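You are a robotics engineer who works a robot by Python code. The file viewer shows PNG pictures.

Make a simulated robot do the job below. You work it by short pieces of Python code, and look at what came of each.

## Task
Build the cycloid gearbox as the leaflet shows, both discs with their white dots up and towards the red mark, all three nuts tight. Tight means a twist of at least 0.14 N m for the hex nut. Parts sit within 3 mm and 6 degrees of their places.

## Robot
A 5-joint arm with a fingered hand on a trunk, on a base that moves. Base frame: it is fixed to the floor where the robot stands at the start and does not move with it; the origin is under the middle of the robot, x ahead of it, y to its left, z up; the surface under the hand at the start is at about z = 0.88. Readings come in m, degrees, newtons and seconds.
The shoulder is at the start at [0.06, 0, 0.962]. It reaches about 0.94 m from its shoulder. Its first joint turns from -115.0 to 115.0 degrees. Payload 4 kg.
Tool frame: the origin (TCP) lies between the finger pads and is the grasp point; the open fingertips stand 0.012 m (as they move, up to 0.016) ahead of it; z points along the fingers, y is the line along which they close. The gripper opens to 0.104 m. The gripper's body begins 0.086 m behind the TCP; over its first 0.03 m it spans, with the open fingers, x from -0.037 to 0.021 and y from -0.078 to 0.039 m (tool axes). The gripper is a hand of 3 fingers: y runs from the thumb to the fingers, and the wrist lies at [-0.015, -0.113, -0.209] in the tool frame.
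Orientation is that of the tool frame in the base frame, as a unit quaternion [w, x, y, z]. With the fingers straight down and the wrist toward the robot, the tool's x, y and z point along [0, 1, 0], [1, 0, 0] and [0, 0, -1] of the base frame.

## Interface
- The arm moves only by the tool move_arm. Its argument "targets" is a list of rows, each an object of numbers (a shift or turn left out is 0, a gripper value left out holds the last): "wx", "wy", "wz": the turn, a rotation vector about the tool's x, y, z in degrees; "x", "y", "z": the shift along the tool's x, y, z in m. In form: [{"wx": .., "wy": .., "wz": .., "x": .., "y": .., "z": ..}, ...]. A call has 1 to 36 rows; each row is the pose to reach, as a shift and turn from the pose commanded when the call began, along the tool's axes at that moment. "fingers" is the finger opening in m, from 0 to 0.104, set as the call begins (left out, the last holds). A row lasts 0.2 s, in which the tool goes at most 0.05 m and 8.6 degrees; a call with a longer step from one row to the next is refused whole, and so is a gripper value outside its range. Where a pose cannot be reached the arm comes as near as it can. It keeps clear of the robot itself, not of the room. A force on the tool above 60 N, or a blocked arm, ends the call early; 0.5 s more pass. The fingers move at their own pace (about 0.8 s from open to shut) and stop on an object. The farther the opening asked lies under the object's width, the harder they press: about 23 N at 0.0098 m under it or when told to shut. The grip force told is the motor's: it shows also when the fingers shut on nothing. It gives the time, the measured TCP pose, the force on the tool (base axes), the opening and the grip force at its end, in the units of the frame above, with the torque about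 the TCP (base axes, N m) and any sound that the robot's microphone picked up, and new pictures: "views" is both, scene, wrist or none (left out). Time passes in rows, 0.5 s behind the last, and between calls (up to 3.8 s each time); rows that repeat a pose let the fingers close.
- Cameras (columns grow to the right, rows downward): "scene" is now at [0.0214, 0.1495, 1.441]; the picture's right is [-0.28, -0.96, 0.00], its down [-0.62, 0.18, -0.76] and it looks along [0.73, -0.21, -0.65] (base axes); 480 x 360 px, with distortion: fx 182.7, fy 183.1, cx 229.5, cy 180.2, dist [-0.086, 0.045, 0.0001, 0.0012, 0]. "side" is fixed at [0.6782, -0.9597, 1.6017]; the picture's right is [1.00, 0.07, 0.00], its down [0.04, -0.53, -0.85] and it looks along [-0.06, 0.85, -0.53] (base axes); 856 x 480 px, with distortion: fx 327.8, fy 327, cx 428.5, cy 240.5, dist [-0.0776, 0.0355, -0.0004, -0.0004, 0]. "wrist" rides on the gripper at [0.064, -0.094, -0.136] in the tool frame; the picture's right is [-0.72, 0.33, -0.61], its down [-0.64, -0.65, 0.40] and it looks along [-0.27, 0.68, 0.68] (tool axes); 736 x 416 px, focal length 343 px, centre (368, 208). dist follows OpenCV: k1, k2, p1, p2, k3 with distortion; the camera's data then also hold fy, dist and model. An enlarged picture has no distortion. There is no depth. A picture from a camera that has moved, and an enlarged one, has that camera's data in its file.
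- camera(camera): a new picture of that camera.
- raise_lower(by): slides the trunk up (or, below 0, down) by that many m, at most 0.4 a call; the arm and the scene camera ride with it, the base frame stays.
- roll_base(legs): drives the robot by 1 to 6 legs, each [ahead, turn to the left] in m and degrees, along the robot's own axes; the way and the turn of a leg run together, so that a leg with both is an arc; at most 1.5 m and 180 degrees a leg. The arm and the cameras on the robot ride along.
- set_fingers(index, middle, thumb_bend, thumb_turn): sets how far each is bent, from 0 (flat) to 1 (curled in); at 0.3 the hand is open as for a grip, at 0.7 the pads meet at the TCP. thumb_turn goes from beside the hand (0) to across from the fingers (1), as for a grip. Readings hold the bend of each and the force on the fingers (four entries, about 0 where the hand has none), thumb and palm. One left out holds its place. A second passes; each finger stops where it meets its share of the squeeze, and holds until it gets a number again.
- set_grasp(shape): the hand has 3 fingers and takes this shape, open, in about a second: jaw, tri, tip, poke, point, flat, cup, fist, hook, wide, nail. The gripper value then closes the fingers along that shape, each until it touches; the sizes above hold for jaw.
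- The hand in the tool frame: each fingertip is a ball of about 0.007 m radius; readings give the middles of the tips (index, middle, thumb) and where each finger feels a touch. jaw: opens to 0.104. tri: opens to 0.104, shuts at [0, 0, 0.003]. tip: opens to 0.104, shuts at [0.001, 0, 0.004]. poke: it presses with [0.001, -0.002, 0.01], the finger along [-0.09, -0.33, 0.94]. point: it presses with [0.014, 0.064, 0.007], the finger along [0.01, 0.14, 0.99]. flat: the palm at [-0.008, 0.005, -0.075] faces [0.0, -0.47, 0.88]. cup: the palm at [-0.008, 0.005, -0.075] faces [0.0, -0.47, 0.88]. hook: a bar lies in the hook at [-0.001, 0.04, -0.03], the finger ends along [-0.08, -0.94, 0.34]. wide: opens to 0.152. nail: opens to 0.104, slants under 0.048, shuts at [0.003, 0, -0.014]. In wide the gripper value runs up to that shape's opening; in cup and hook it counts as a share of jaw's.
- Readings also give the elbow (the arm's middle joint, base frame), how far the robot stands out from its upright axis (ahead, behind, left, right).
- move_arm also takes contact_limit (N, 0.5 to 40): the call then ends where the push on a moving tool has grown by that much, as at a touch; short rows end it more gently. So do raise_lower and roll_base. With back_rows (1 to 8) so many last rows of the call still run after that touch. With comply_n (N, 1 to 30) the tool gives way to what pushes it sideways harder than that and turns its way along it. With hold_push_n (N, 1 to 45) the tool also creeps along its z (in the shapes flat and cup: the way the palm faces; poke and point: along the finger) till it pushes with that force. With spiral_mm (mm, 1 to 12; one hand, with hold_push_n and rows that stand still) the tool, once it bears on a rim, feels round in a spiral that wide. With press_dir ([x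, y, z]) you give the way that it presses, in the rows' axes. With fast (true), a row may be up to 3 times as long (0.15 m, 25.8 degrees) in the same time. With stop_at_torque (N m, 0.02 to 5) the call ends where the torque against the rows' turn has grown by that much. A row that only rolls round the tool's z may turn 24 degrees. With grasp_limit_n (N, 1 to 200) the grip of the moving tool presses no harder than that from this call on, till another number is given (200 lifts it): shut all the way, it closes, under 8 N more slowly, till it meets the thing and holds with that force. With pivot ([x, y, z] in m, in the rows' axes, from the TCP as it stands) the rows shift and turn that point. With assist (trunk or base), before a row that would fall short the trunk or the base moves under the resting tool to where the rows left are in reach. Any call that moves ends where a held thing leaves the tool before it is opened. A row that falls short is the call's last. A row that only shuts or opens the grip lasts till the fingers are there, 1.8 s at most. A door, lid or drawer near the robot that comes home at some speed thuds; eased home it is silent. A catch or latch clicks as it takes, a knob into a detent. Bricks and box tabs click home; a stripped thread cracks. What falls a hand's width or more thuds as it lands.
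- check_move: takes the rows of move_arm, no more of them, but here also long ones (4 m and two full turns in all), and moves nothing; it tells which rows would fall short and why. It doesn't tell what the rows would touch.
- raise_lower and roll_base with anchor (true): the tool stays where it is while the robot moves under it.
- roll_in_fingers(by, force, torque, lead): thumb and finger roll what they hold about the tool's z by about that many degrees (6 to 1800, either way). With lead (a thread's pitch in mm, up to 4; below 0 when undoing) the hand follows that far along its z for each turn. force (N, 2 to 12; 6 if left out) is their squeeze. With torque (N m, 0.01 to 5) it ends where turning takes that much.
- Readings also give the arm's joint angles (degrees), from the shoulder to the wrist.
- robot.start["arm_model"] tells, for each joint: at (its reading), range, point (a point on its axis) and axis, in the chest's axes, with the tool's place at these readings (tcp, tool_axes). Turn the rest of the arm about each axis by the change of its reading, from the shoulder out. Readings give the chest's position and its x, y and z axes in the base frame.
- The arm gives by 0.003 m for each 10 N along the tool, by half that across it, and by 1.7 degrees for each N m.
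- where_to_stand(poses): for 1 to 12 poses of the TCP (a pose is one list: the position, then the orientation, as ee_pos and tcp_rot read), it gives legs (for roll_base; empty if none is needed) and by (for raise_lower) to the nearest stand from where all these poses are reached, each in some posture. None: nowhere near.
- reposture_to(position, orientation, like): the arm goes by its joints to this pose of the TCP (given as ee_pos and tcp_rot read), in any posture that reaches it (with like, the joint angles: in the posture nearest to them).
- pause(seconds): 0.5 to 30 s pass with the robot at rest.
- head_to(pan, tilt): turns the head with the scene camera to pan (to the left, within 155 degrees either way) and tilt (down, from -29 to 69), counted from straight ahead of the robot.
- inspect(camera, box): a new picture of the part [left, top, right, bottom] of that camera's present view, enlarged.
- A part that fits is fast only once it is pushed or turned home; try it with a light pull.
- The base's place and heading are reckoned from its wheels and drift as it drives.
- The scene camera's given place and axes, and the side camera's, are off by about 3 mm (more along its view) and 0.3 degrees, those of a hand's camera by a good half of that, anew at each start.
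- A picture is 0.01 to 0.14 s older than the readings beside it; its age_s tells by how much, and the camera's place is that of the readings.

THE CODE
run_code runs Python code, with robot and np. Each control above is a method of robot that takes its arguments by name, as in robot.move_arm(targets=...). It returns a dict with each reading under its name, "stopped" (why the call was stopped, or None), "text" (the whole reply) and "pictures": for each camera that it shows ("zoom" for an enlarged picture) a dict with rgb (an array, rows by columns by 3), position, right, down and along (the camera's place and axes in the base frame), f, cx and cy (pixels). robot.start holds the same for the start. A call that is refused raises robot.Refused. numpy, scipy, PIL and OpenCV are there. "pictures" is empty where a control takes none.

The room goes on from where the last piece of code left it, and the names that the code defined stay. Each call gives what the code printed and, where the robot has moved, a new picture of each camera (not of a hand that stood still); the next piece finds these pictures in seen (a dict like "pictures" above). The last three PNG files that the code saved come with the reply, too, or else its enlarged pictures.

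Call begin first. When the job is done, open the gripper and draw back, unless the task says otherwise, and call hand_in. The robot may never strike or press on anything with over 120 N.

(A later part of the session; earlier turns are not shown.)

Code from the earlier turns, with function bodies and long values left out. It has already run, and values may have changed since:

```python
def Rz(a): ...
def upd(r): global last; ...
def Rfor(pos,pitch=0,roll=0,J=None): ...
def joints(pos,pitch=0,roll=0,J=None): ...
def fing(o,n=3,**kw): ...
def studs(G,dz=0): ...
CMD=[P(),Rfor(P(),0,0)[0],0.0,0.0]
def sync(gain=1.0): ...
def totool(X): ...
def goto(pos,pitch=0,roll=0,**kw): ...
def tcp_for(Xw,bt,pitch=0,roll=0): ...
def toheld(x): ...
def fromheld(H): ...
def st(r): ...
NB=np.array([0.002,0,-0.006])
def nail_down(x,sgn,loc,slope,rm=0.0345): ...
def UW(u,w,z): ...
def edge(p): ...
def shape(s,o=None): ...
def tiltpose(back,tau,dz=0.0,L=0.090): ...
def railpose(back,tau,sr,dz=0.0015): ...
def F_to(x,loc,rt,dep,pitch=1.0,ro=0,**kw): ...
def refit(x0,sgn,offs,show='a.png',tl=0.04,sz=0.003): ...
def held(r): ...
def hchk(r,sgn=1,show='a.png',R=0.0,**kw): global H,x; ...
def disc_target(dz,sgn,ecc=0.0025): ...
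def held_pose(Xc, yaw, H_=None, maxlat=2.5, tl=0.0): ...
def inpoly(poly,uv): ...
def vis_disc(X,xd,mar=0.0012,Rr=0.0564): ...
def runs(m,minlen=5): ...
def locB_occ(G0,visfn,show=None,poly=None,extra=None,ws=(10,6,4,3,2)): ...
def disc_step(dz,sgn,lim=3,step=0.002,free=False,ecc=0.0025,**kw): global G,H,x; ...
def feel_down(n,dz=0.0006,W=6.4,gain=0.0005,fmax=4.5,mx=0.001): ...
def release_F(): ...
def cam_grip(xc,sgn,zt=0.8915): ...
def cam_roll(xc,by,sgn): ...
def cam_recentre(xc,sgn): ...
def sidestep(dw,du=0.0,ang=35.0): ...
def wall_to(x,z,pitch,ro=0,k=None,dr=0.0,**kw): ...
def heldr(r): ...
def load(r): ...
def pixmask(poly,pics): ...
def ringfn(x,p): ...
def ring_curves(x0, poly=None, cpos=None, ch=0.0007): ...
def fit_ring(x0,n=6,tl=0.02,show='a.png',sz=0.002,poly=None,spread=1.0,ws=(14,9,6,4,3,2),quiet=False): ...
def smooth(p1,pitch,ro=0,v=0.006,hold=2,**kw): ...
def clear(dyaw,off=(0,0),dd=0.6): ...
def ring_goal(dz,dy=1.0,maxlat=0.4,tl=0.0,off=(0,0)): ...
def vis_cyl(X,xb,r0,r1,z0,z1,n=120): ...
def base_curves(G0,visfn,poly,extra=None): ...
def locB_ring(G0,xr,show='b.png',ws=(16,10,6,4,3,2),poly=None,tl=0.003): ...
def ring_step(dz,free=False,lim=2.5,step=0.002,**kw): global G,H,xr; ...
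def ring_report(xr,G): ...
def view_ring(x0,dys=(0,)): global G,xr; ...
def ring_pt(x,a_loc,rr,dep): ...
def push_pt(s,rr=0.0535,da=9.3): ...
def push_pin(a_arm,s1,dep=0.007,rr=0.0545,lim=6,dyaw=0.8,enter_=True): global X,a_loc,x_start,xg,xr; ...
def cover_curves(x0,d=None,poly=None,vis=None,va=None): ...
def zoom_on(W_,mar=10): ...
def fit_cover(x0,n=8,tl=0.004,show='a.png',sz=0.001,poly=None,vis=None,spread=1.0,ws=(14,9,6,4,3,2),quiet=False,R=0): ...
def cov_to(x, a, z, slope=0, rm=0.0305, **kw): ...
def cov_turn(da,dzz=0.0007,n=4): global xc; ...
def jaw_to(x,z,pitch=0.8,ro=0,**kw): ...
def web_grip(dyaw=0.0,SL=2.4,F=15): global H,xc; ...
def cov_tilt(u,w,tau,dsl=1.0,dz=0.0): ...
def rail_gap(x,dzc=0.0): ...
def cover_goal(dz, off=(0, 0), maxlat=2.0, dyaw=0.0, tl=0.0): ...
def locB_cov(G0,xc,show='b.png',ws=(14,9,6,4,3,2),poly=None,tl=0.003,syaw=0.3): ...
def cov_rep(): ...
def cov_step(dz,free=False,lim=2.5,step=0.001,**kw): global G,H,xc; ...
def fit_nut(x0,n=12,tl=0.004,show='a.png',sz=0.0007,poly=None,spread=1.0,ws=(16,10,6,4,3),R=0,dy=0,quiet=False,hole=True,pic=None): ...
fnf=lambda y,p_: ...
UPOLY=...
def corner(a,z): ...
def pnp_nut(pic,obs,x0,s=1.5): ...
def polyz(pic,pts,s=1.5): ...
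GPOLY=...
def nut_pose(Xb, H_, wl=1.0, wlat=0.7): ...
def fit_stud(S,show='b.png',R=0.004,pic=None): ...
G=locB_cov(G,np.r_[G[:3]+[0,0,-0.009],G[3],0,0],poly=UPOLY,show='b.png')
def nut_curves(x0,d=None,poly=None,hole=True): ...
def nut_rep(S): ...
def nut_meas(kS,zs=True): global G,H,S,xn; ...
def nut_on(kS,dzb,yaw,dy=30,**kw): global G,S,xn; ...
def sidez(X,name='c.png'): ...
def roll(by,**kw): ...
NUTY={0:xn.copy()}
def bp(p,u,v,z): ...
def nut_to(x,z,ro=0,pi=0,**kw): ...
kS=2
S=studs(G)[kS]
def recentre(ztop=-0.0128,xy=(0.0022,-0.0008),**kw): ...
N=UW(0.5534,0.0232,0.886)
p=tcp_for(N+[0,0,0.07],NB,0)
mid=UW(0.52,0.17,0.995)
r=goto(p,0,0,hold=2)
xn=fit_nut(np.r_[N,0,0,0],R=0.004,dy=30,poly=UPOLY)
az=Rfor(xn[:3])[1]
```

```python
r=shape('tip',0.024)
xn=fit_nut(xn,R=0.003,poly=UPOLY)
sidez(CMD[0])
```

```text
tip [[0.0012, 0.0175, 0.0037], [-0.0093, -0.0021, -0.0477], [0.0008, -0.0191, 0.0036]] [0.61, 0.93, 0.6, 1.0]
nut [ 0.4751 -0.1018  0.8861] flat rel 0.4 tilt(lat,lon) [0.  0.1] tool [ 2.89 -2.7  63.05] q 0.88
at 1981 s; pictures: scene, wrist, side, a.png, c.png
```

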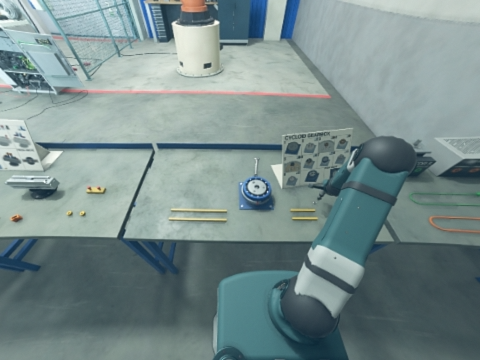

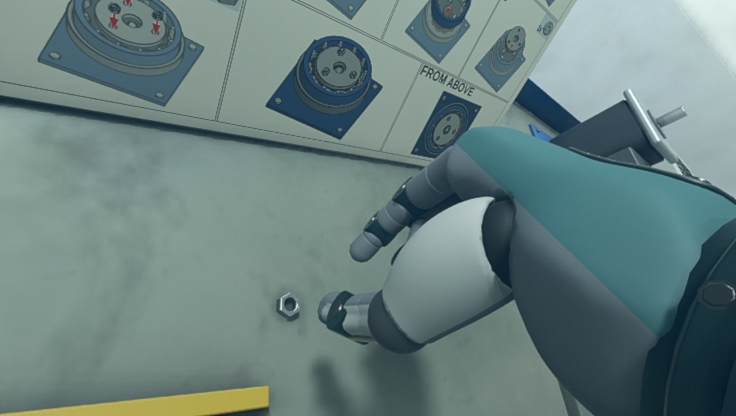

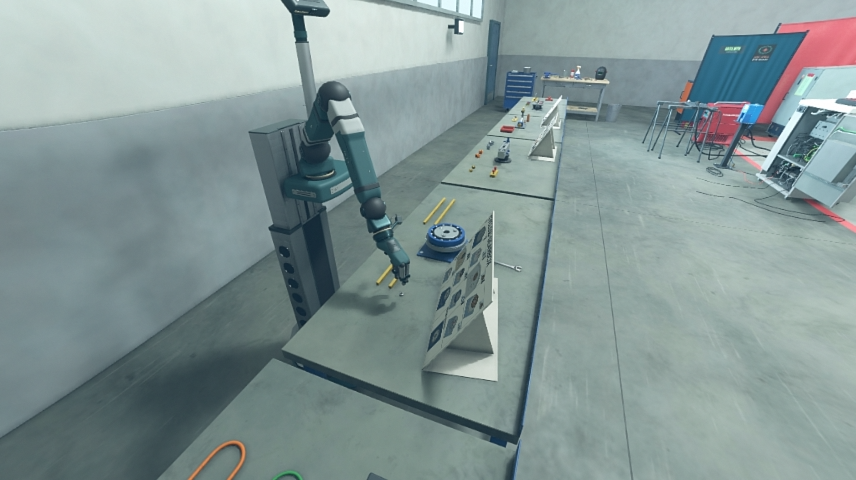

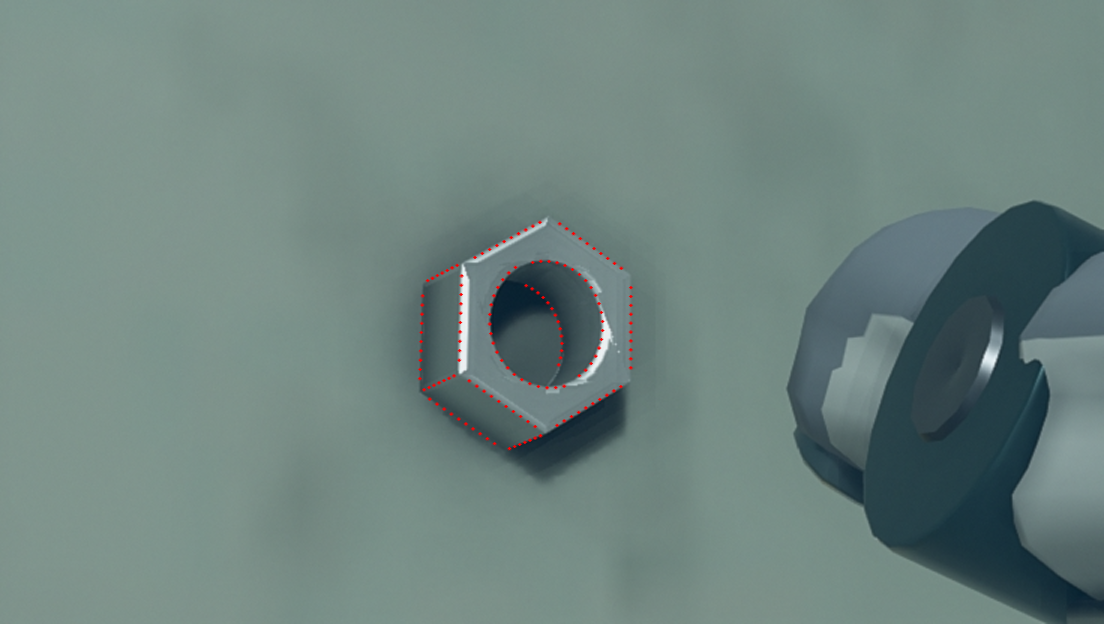

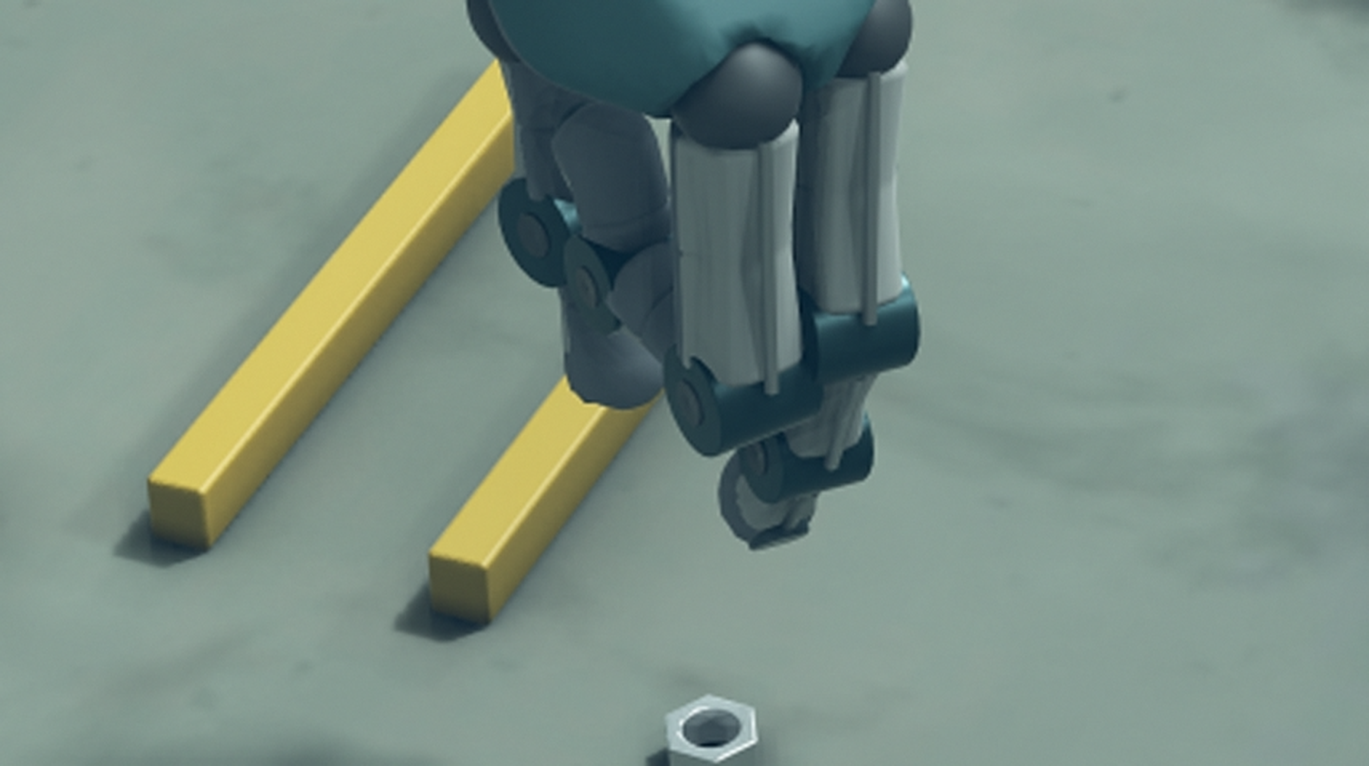

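```python
TC2=np.array([0.001,-0.0008,0.0037])
def tip_to(x,z,ro=0,pi=0,**kw): return goto(tcp_for([x[0],x[1],z],TC2,pi,ro),pi,ro,gain=0,**kw)
r=tip_to(xn,0.915,hold=2);xn=fit_nut(xn,R=0.003,poly=UPOLY)
r=tip_to(xn,0.892,step=0.003,hold=1,contact_limit=2.5);st(r)
r=tip_to(xn,0.880,step=0.0008,contact_limit=2.0);st(r);print(CMD[0],xn[2]-0.0068)
r=goto(CMD[0]+[0,0,0.001],0,0,gain=0)
r=fing(0.0,8,grasp_limit_n=3);st(r)
az=Rfor(xn[:3])[1];d=Rz(az)@np.array([0.016,0.0,0])
r=goto(CMD[0]+d,0,0,step=0.002,hold=1,gain=0,contact_limit=4);st(r)
sidez(xn[:3])
```

```text
t 1982.2 pos [ 0.4744 -0.1016  0.9192] pitch/roll/az 0.2 0.0 -45.6 F [0.22, -0.36, -0.12] op 0.0255 gf 0.2   
nut [ 0.4757 -0.1019  0.8857] flat rel 0.6 tilt(lat,lon) [0.  0.1] tool [ 1.38 -0.29 32.99] q 0.79
t 1984.3 pos [ 0.4766 -0.1029  0.8947] pitch/roll/az 0.1 0.1 -45.6 F [-0.1, -0.1, 0.5] op 0.0255 gf 0.1   
   F [-0.1, -0.1, 0.5] T [0.01, -0.01, 0.01] z 0.8947 op 0.0255 gf 0.1 ff [0.0, 0.1, 0.0, 0.0, 0.1, 0.1] 
   tips [[0.0012, 0.0175, 0.0037], [-0.0093, -0.0021, -0.0477], [0.0008, -0.0191, 0.0036]] 
   touch None
t 1986.3 pos [ 0.4779 -0.1036  0.893 ] pitch/roll/az 0.2 0.1 -45.5 F [-0.2, 0.4, 0.5] op 0.0256 gf 0.0 STOP: stopped in row 7: the force on the tool changed by as much as was asked; the commanded pose now lies on the row's line, as far along as the tool got 
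   F [-0.2, 0.4, 0.5] T [-0.02, 0.0, -0.01] z 0.893 op 0.0256 gf 0.0 ff [0.1, 0.0, 0.1, 0.0, 0.4, 0.0] 
   tips [[0.0012, 0.0175, 0.0037], [-0.0093, -0.0021, -0.0477], [0.0008, -0.0191, 0.0036]] 
   touch [None, None, [0.0037, -0.024, 0.0123]]
[ 0.4756 -0.1032  0.893 ] 0.8789094979123551
t 1986.8 pos [ 0.4758 -0.1027  0.8929] pitch/roll/az 0.2 0.0 -45.6 F [-0.5, 0.1, -0.3] op 0.0257 gf 0.1   
   F [0.04, -0.07, 1.63] T [0.02, -0.02, 0.01] z 0.8941 op 0.0084 gf 3.0 ff [1.8, 0.0, 0.0, 0.0, 1.8, 0.0] 
   tips [[-0.0001, 0.0078, 0.0031], [-0.0089, -0.0032, -0.0525], [-0.0007, -0.0089, 0.0025]] 
   touch [[0.0012, 0.0056, 0.0077], None, [-0.0013, -0.0069, 0.0085]]
t 1991.4 pos [ 0.4877 -0.1155  0.8947] pitch/roll/az 0.2 -0.0 -45.7 F [0.6, 0.4, 4.8] op 0.0078 gf 2.5   
   F [0.6, 0.4, 4.8] T [0.04, 0.02, 0.0] z 0.8947 op 0.0078 gf 2.5 ff [0.8, 0.1, 0.1, 0.1, 4.2, 0.0] 
   tips [[0.0008, 0.007, 0.0026], [-0.0089, -0.0032, -0.0525], [0.0, -0.0073, 0.0027]] 
   touch [[0.001, 0.0037, 0.008], None, [0.0004, -0.0076, 0.0075]]
at 1991 s; pictures: scene, wrist, side, a.png, c.png
```

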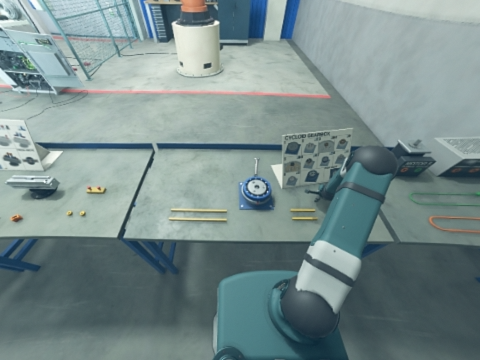

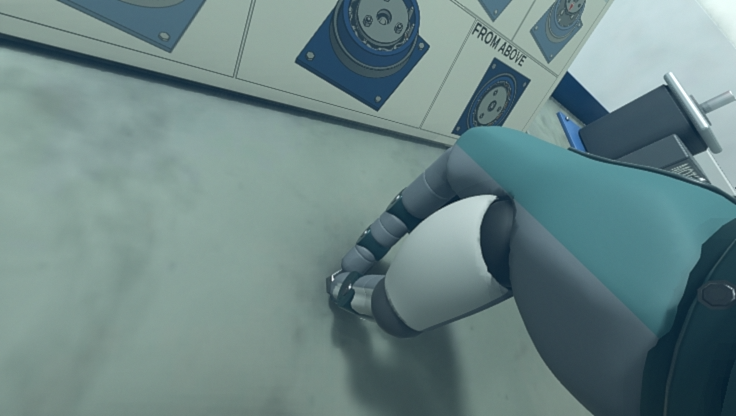

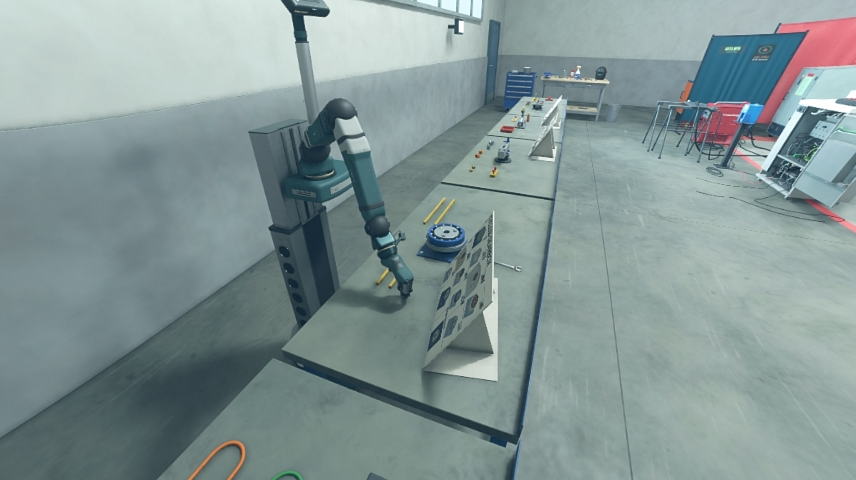

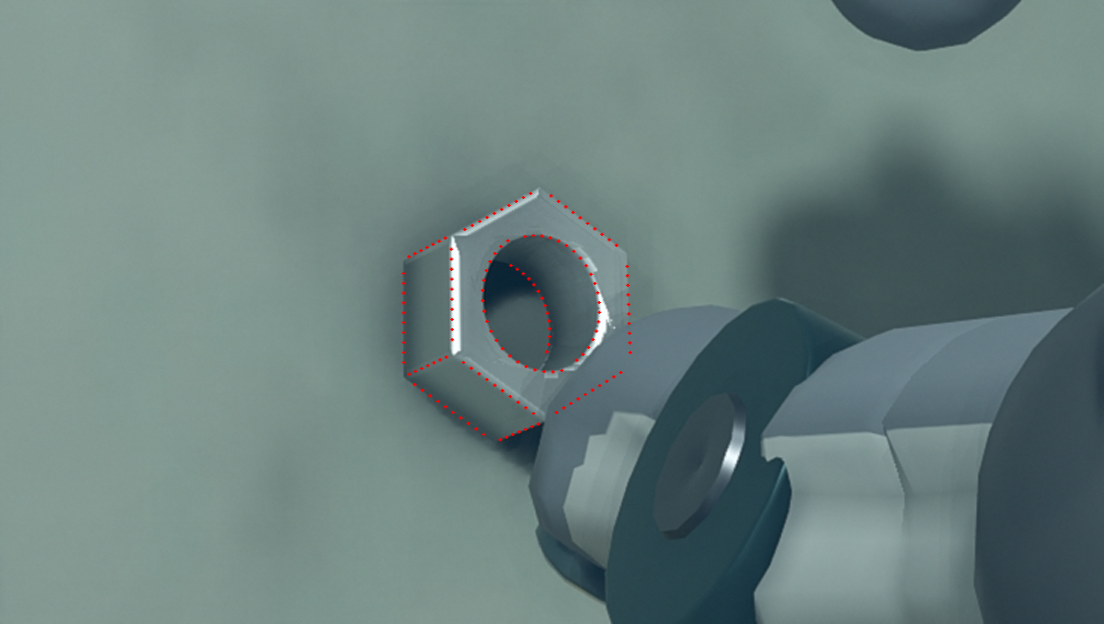

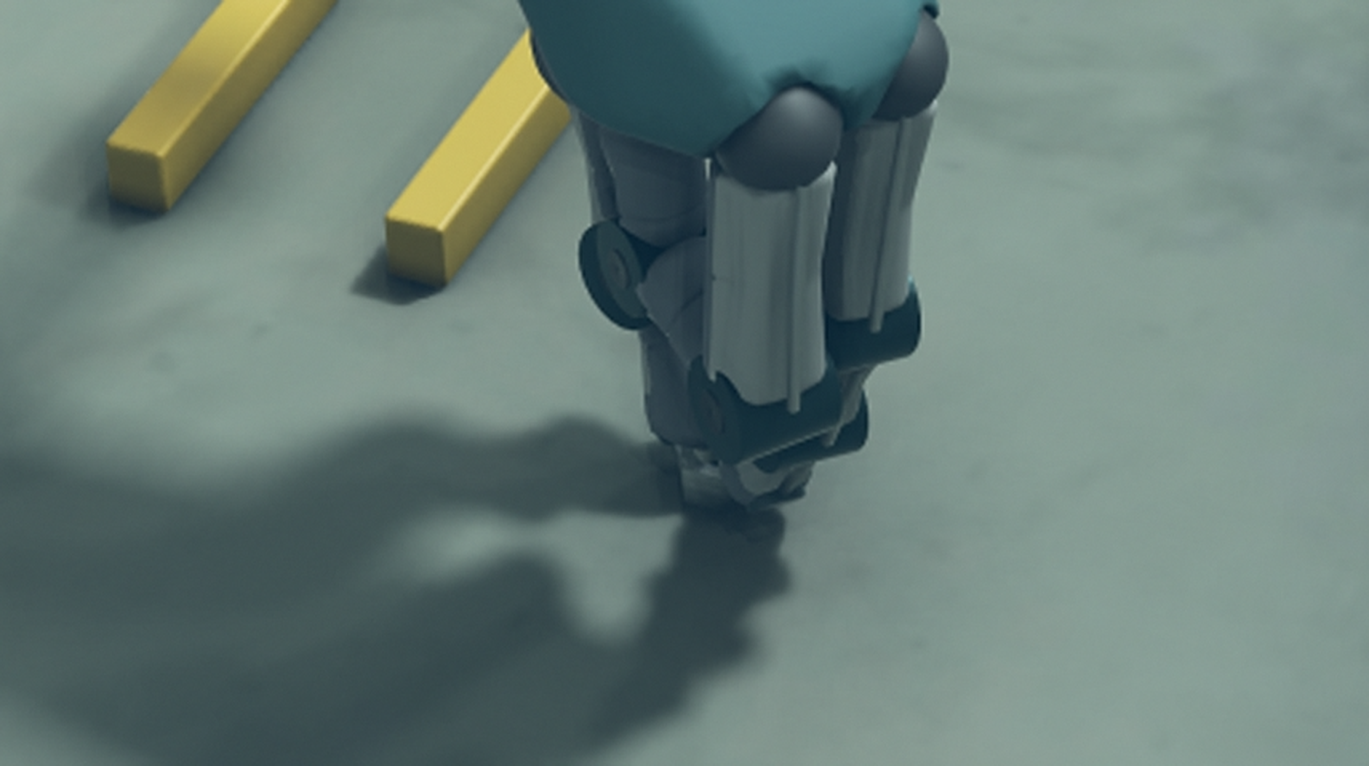

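```python
r=goto(CMD[0]+[0,0,0.002],0,0,gain=0)
fing(0.024,4,grasp_limit_n=200)
r=goto(CMD[0]+[0,0,0.03],0,0,step=0.008,gain=0)
r=shape('nail',0.024)
xn[:3]+=d
xn=fit_nut(xn,R=0.01,dy=30,poly=UPOLY)
az=Rfor(xn[:3])[1]
for (u,w) in [(0.509,0.038),(0.509,0.06)]:
    print((Rz(-az)@(UW(u,w,0.891)-xn[:3])*1e3).round(1))
```

```text
t 1992.0 pos [ 0.4867 -0.1144  0.8953] pitch/roll/az 0.2 -0.0 -45.6 F [-0.4, 0.4, 0.8] op 0.0077 gf 4.0   
t 1994.7 pos [ 0.4861 -0.1131  0.9239] pitch/roll/az 0.1 0.1 -45.7 F [-0.3, -0.1, -0.3] op 0.0223 gf 0.1   
nail [[0.0025, 0.0192, -0.0134], [-0.009, -0.0033, -0.047], [0.0034, -0.0201, -0.0155]] [0.72, 0.93, 0.5, 1.0]
nut [ 0.4854 -0.1121  0.8857] flat rel 1.8 tilt(lat,lon) [-0.   0.1] tool [ 0.38 -1.47 38.27] q 0.84
[-57.2 -11.3   5.3]
[-68.8   7.4   5.3]
at 1998 s; pictures: scene, wrist, side, a.png
```

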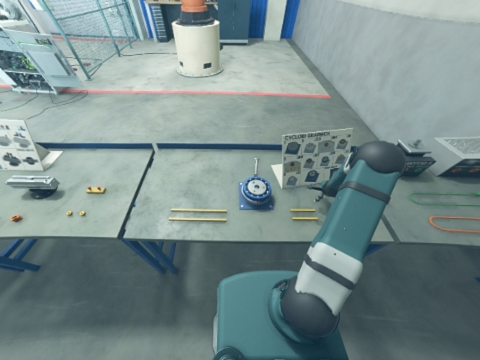

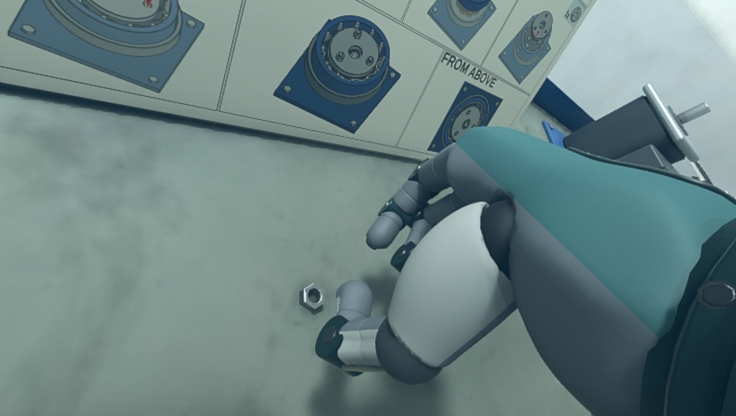

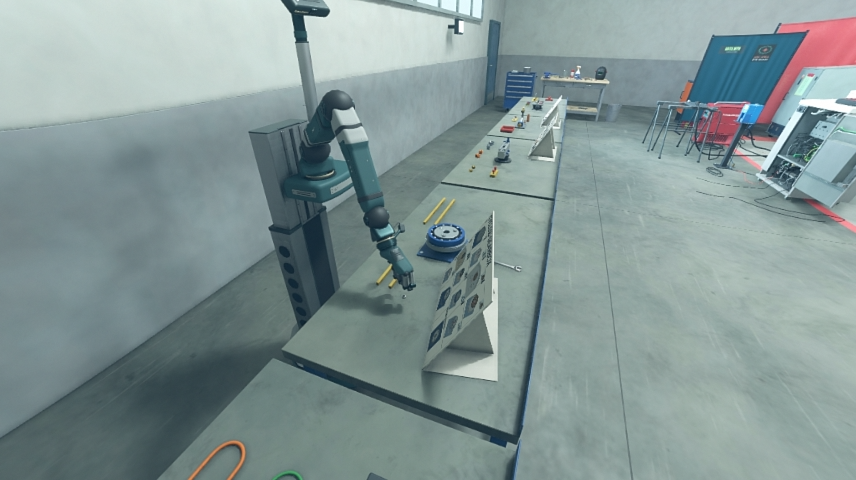

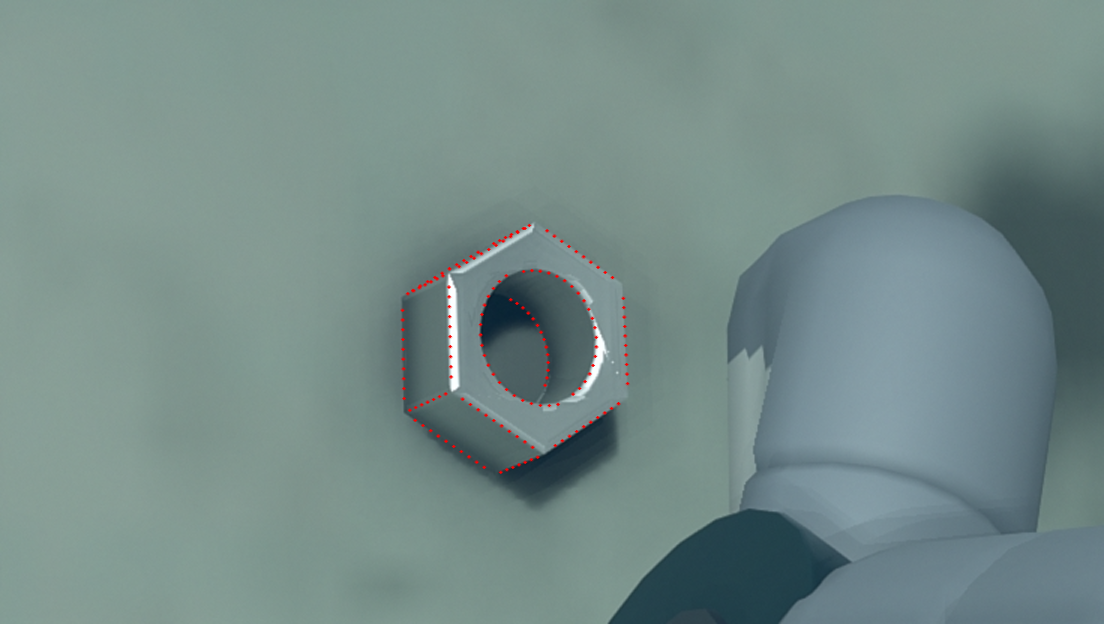

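```python
r=nut_to(xn,0.90,0,1,hold=2);xn=fit_nut(xn,poly=UPOLY,R=0.002)
r=nut_to(xn,0.8845,0,1,step=0.002,hold=2,contact_limit=2.5);xn=fit_nut(xn,poly=UPOLY)
r=nut_to(xn,0.875,0,1,step=0.0008,contact_limit=2.5);st(r);xn=fit_nut(xn,poly=UPOLY)
r=fing(0.0,8,grasp_limit_n=5,hold_push_n=4);sync();st(r)
xn=fit_nut(np.r_[xn[:3],xn[3],0,0],poly=GPOLY,tl=0.02,n=16,sz=0.001,dy=10);H=toheld(xn)
if totool(xn[:3])[2]<-0.012:
    r=goto(CMD[0]+[0,0,0.006],CMD[2],0,step=0.002,hold=2,gain=0);st(r)
    r=upd(robot.pause(seconds=2));st(r)
    xn=fit_nut(fromheld(H),poly=GPOLY,tl=0.15,n=20,sz=0.0015);H=toheld(xn)
sidez(xn[:3])
```

```text
t 1999.1 pos [ 0.4857 -0.1151  0.8966] pitch/roll/az 1.0 -0.1 -45.8 F [0.28, 0.03, -0.57] op 0.0252 gf 0.0   
nut [ 0.4849 -0.1107  0.8858] flat rel 0.0 tilt(lat,lon) [-0.1 -0. ] tool [ 2.97 -2.08  8.17] q 0.69
t 2001.3 pos [ 0.484  -0.1139  0.8792] pitch/roll/az 1.0 -0.2 -45.9 F [-0.18, -0.06, -0.19] op 0.0252 gf 0.0   
nut [ 0.4847 -0.1118  0.8854] flat rel 1.8 tilt(lat,lon) [-0.1 -0.2] tool [ 1.53  0.09 -6.9 ] q 0.91
t 2004.1 pos [ 0.4849 -0.1144  0.8732] pitch/roll/az 1.0 -0.1 -45.8 F [-0.8, 0.7, 2.6] op 0.0244 gf 0.0 STOP: stopped in row 11: the force on the tool changed by as much as was asked; the commanded pose now lies on the row's line, as far along as the tool got 
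   F [-0.8, 0.7, 2.6] T [0.02, 0.02, 0.05] z 0.8732 op 0.0244 gf 0.0 ff [0.7, 0.1, 0.0, 0.1, 1.5, 0.0] 
   tips [[0.0026, 0.0183, -0.0132], [-0.009, -0.0033, -0.047], [0.0019, -0.0202, -0.0151]] 
   touch [[0.0062, 0.0153, -0.0066], None, [0.0017, -0.0197, -0.007]]
nut [ 0.4847 -0.1114  0.8861] flat rel 1.8 tilt(lat,lon) [-0.1 -0.2] tool [  2.27  -0.45 -12.94] q 0.92
   F [-0.83, -0.32, 3.5] T [0.0, -0.02, 0.0] z 0.873 op 0.0095 gf 4.9 ff [6.3, 0.1, 0.0, 0.0, 4.9, 0.0] 
   tips [[0.0036, 0.0112, -0.0132], [-0.008, -0.0033, -0.0569], [0.0033, -0.013, -0.0148]] 
   touch [[0.003, 0.0079, -0.0096], None, [0.003, -0.0079, -0.0136]]
nut [ 0.4836 -0.1108  0.8859] flat rel -2.1 tilt(lat,lon) [ 0.7 -0.3] tool [  2.27  -5.04 -13.  ] q 0.65
t 2007.3 pos [ 0.485 -0.114  0.877] pitch/roll/az 0.8 -0.1 -45.8 F [0.22, -0.42, 0.39] op 0.0092 gf 5.1   
   F [0.22, -0.42, 0.39] T [0.01, 0.01, 0.04] z 0.877 op 0.0092 gf 5.1 ff [3.6, 0.1, 0.0, 0.0, 3.6, 0.0] 
   tips [[0.0036, 0.0112, -0.0132], [-0.008, -0.0033, -0.0569], [0.0028, -0.0124, -0.0165]] 
   touch [[0.0029, 0.0048, -0.0118], None, [0.0026, -0.0078, -0.0126]]
   F [-0.2, 0.02, -0.05] T [-0.03, 0.01, 0.04] z 0.8771 op 0.0092 gf 4.5 ff [3.6, 0.0, 0.1, 0.0, 3.6, 0.0] 
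   tips [[0.0036, 0.0112, -0.0132], [-0.008, -0.0033, -0.0569], [0.0028, -0.0124, -0.0165]] 
   touch [[0.0034, 0.0049, -0.0122], None, [0.0022, -0.0085, -0.0132]]
nut [ 0.4838 -0.1124  0.8929] flat rel -2.3 tilt(lat,lon) [4.4 2.8] tool [  1.38  -3.74 -13.97] q 0.75
at 2009 s; pictures: scene, wrist, side, a.png, c.png
```

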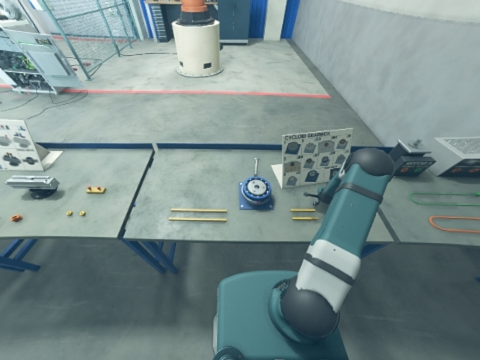

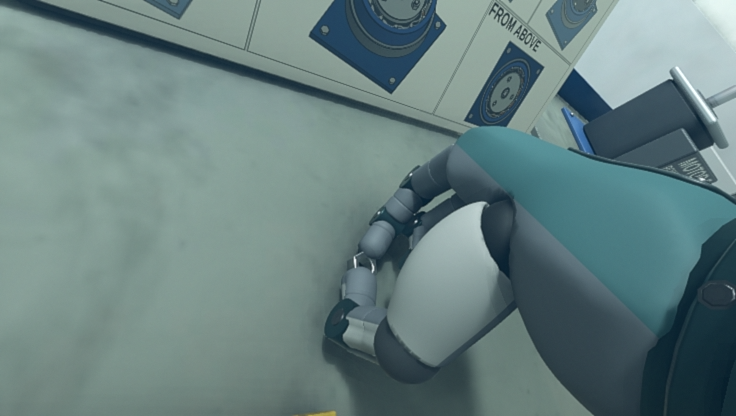

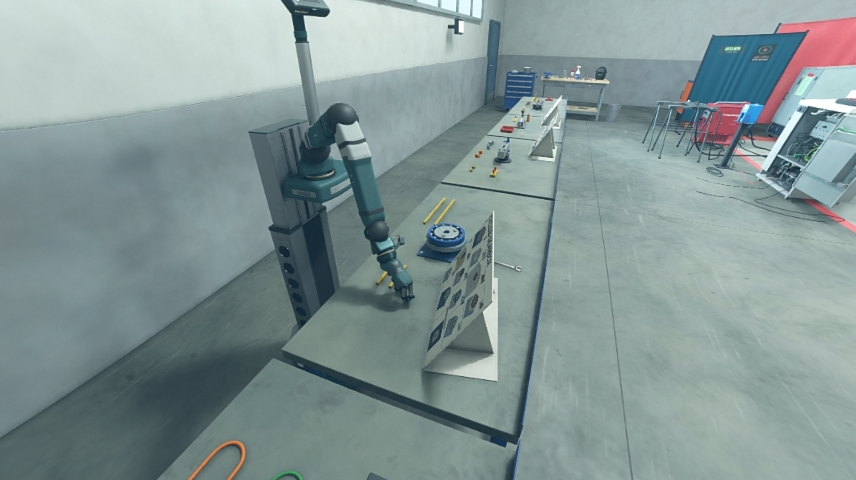

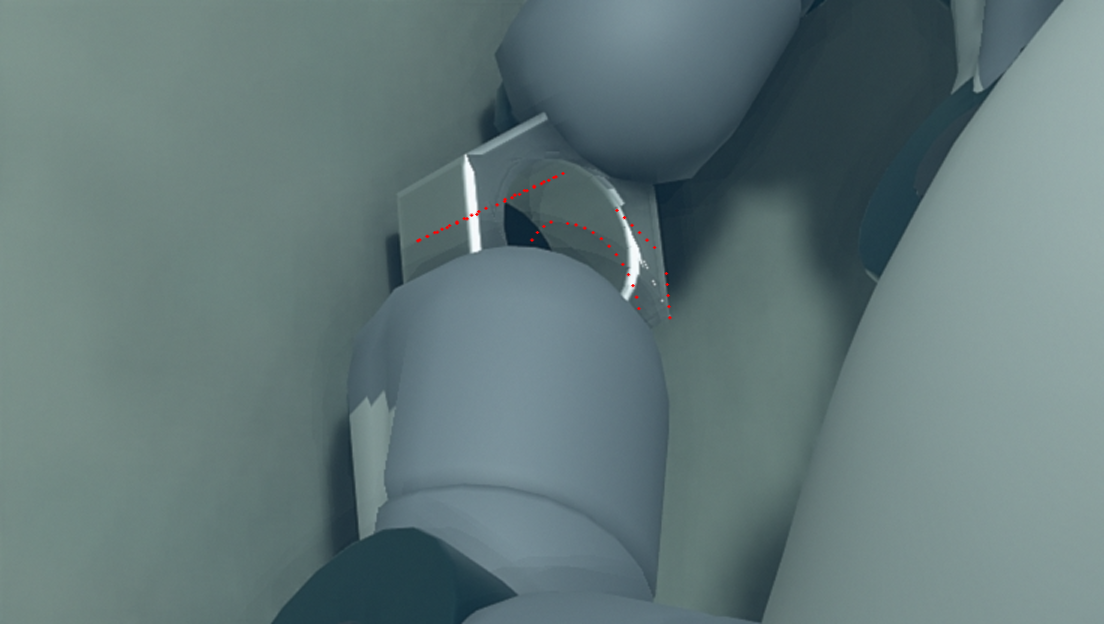

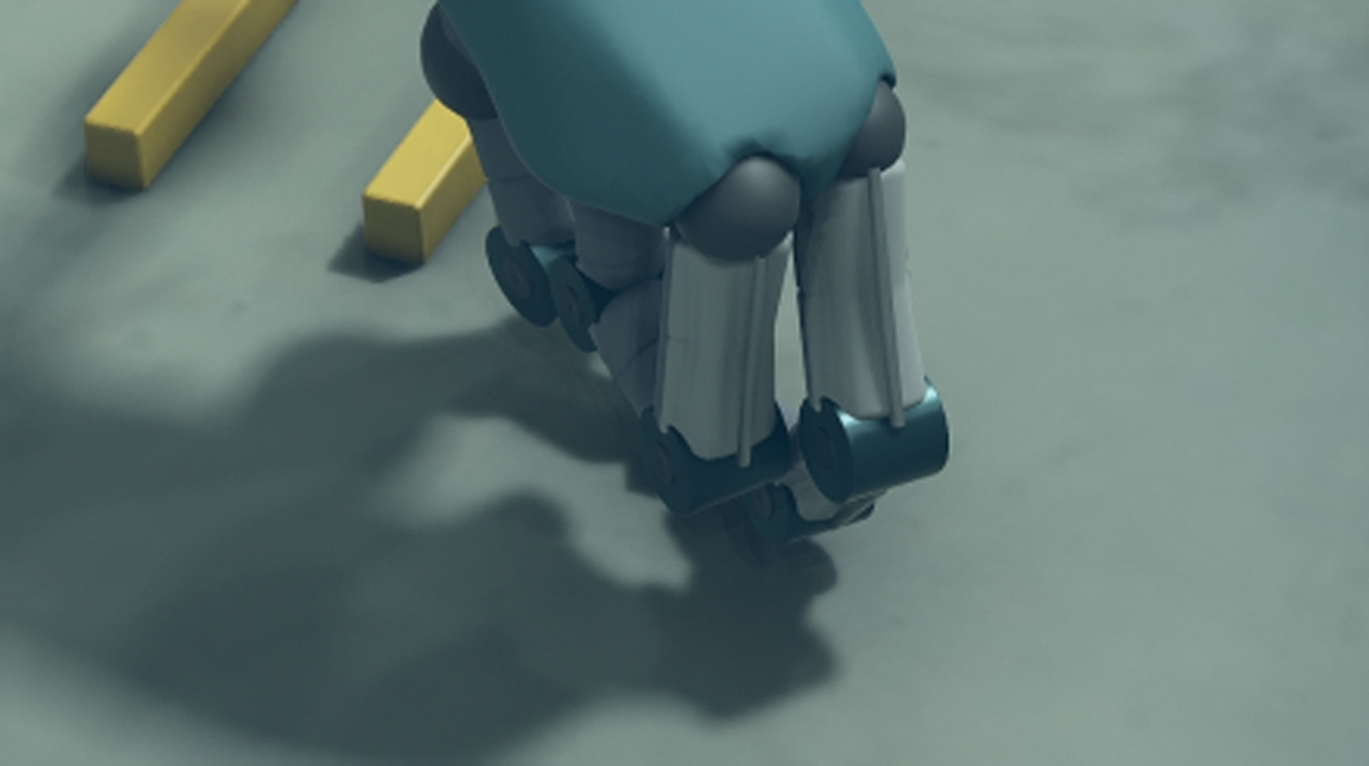

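```python
az=Rfor(CMD[0])[1]
xn=fit_nut(np.r_[CMD[0]+CMD[1]@[0.0028,-0.0004,-0.0129],az+2,0,0],poly=GPOLY,tl=0.15,n=20,sz=0.0015,ws=(8,6,4,3,2),spread=0.5);H=toheld(xn)
kS=1;S=studs(G)[kS]
r=smooth(np.r_[CMD[0][:2],0.93],CMD[2],0,v=0.008)
r=smooth(UW(0.52,0.10,0.995),CMD[2],0,v=0.01);st(r)
xn=fit_nut(fromheld(H),poly=GPOLY,tl=0.15,n=16,sz=0.0015,ws=(8,6,4,3,2),spread=0.5);H=toheld(xn)
p,pi,ro=nut_pose(S+[0,0,0.033],H,wlat=0.85);print(p,pi,ro)
r=smooth(p,pi,ro,v=0.012);st(r)
nut_meas(kS)
r=goto(*nut_pose(S+[0,0,0.014],H,wlat=0.85),step=0.004,hold=2,gain=0);nut_meas(kS)
sidez(S)
```

```text
nut [ 0.4876 -0.1136  0.8919] flat rel 0.7 tilt(lat,lon) [-1.2  0.6] tool [  3.2   -0.23 -12.9 ] q 0.94
   F [0.17, 0.09, 0.08] T [-0.01, 0.0, -0.02] z 0.9937 op 0.0087 gf 5.2 ff [3.6, 0.1, 0.1, 0.0, 3.7, 0.1] 
   tips [[0.0026, 0.0104, -0.0143], [-0.008, -0.0033, -0.0569], [0.0012, -0.014, -0.0152]] 
   touch [[0.0012, 0.004, -0.0107], None, [0.0026, -0.008, -0.0131]]
nut [ 0.4638 -0.0191  1.0069] flat rel 0.4 tilt(lat,lon) [-1.6 -2.3] tool [  2.52  -0.64 -11.94] q 0.91
[0.575  0.2174 0.9952] -1.1487094698634324 2.2342340301726784
   F [0.25, -0.16, 0.17] T [0.01, 0.0, 0.0] z 0.9937 op 0.0088 gf 5.3 ff [5.0, 0.0, 0.0, 0.1, 5.0, 0.1] 
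   tips [[0.0026, 0.0104, -0.0143], [-0.008, -0.0033, -0.0569], [0.0033, -0.0141, -0.015]] 
   touch [[0.0008, 0.0056, -0.0099], None, [0.0005, -0.0079, -0.0108]]
nut [0.5754 0.2197 1.0075] flat rel -2.2 tilt(lat,lon) [-0.5  2.6] tool [  2.65  -0.32 -12.23] q 0.91
base [ 0.5984  0.1959  0.9684 16.2027] tilt [ 0.01 -0.23] q 0.93
   nut bottom - stud top (far,left,up) [ 1.1   0.48 32.3 ] hand [-1.1  2.2]
t 2024.5 pos [0.5747 0.2175 0.9761] pitch/roll/az 1.3 2.9 -10.6 F [0.37, 0.4, 0.0] op 0.0088 gf 4.9   
nut [0.5739 0.2196 0.9893] flat rel -2.1 tilt(lat,lon) [-0.8 -0.1] tool [  2.73  -0.41 -12.32] q 0.94
base [ 0.5988  0.1963  0.9674 16.1153] tilt [ 0.04 -0.17] q 0.95
   nut bottom - stud top (far,left,up) [-0.38 -0.5  15.14] hand [1.5 2.6]
at 2025 s; pictures: scene, wrist, side, a.png, b.png, c.png
```

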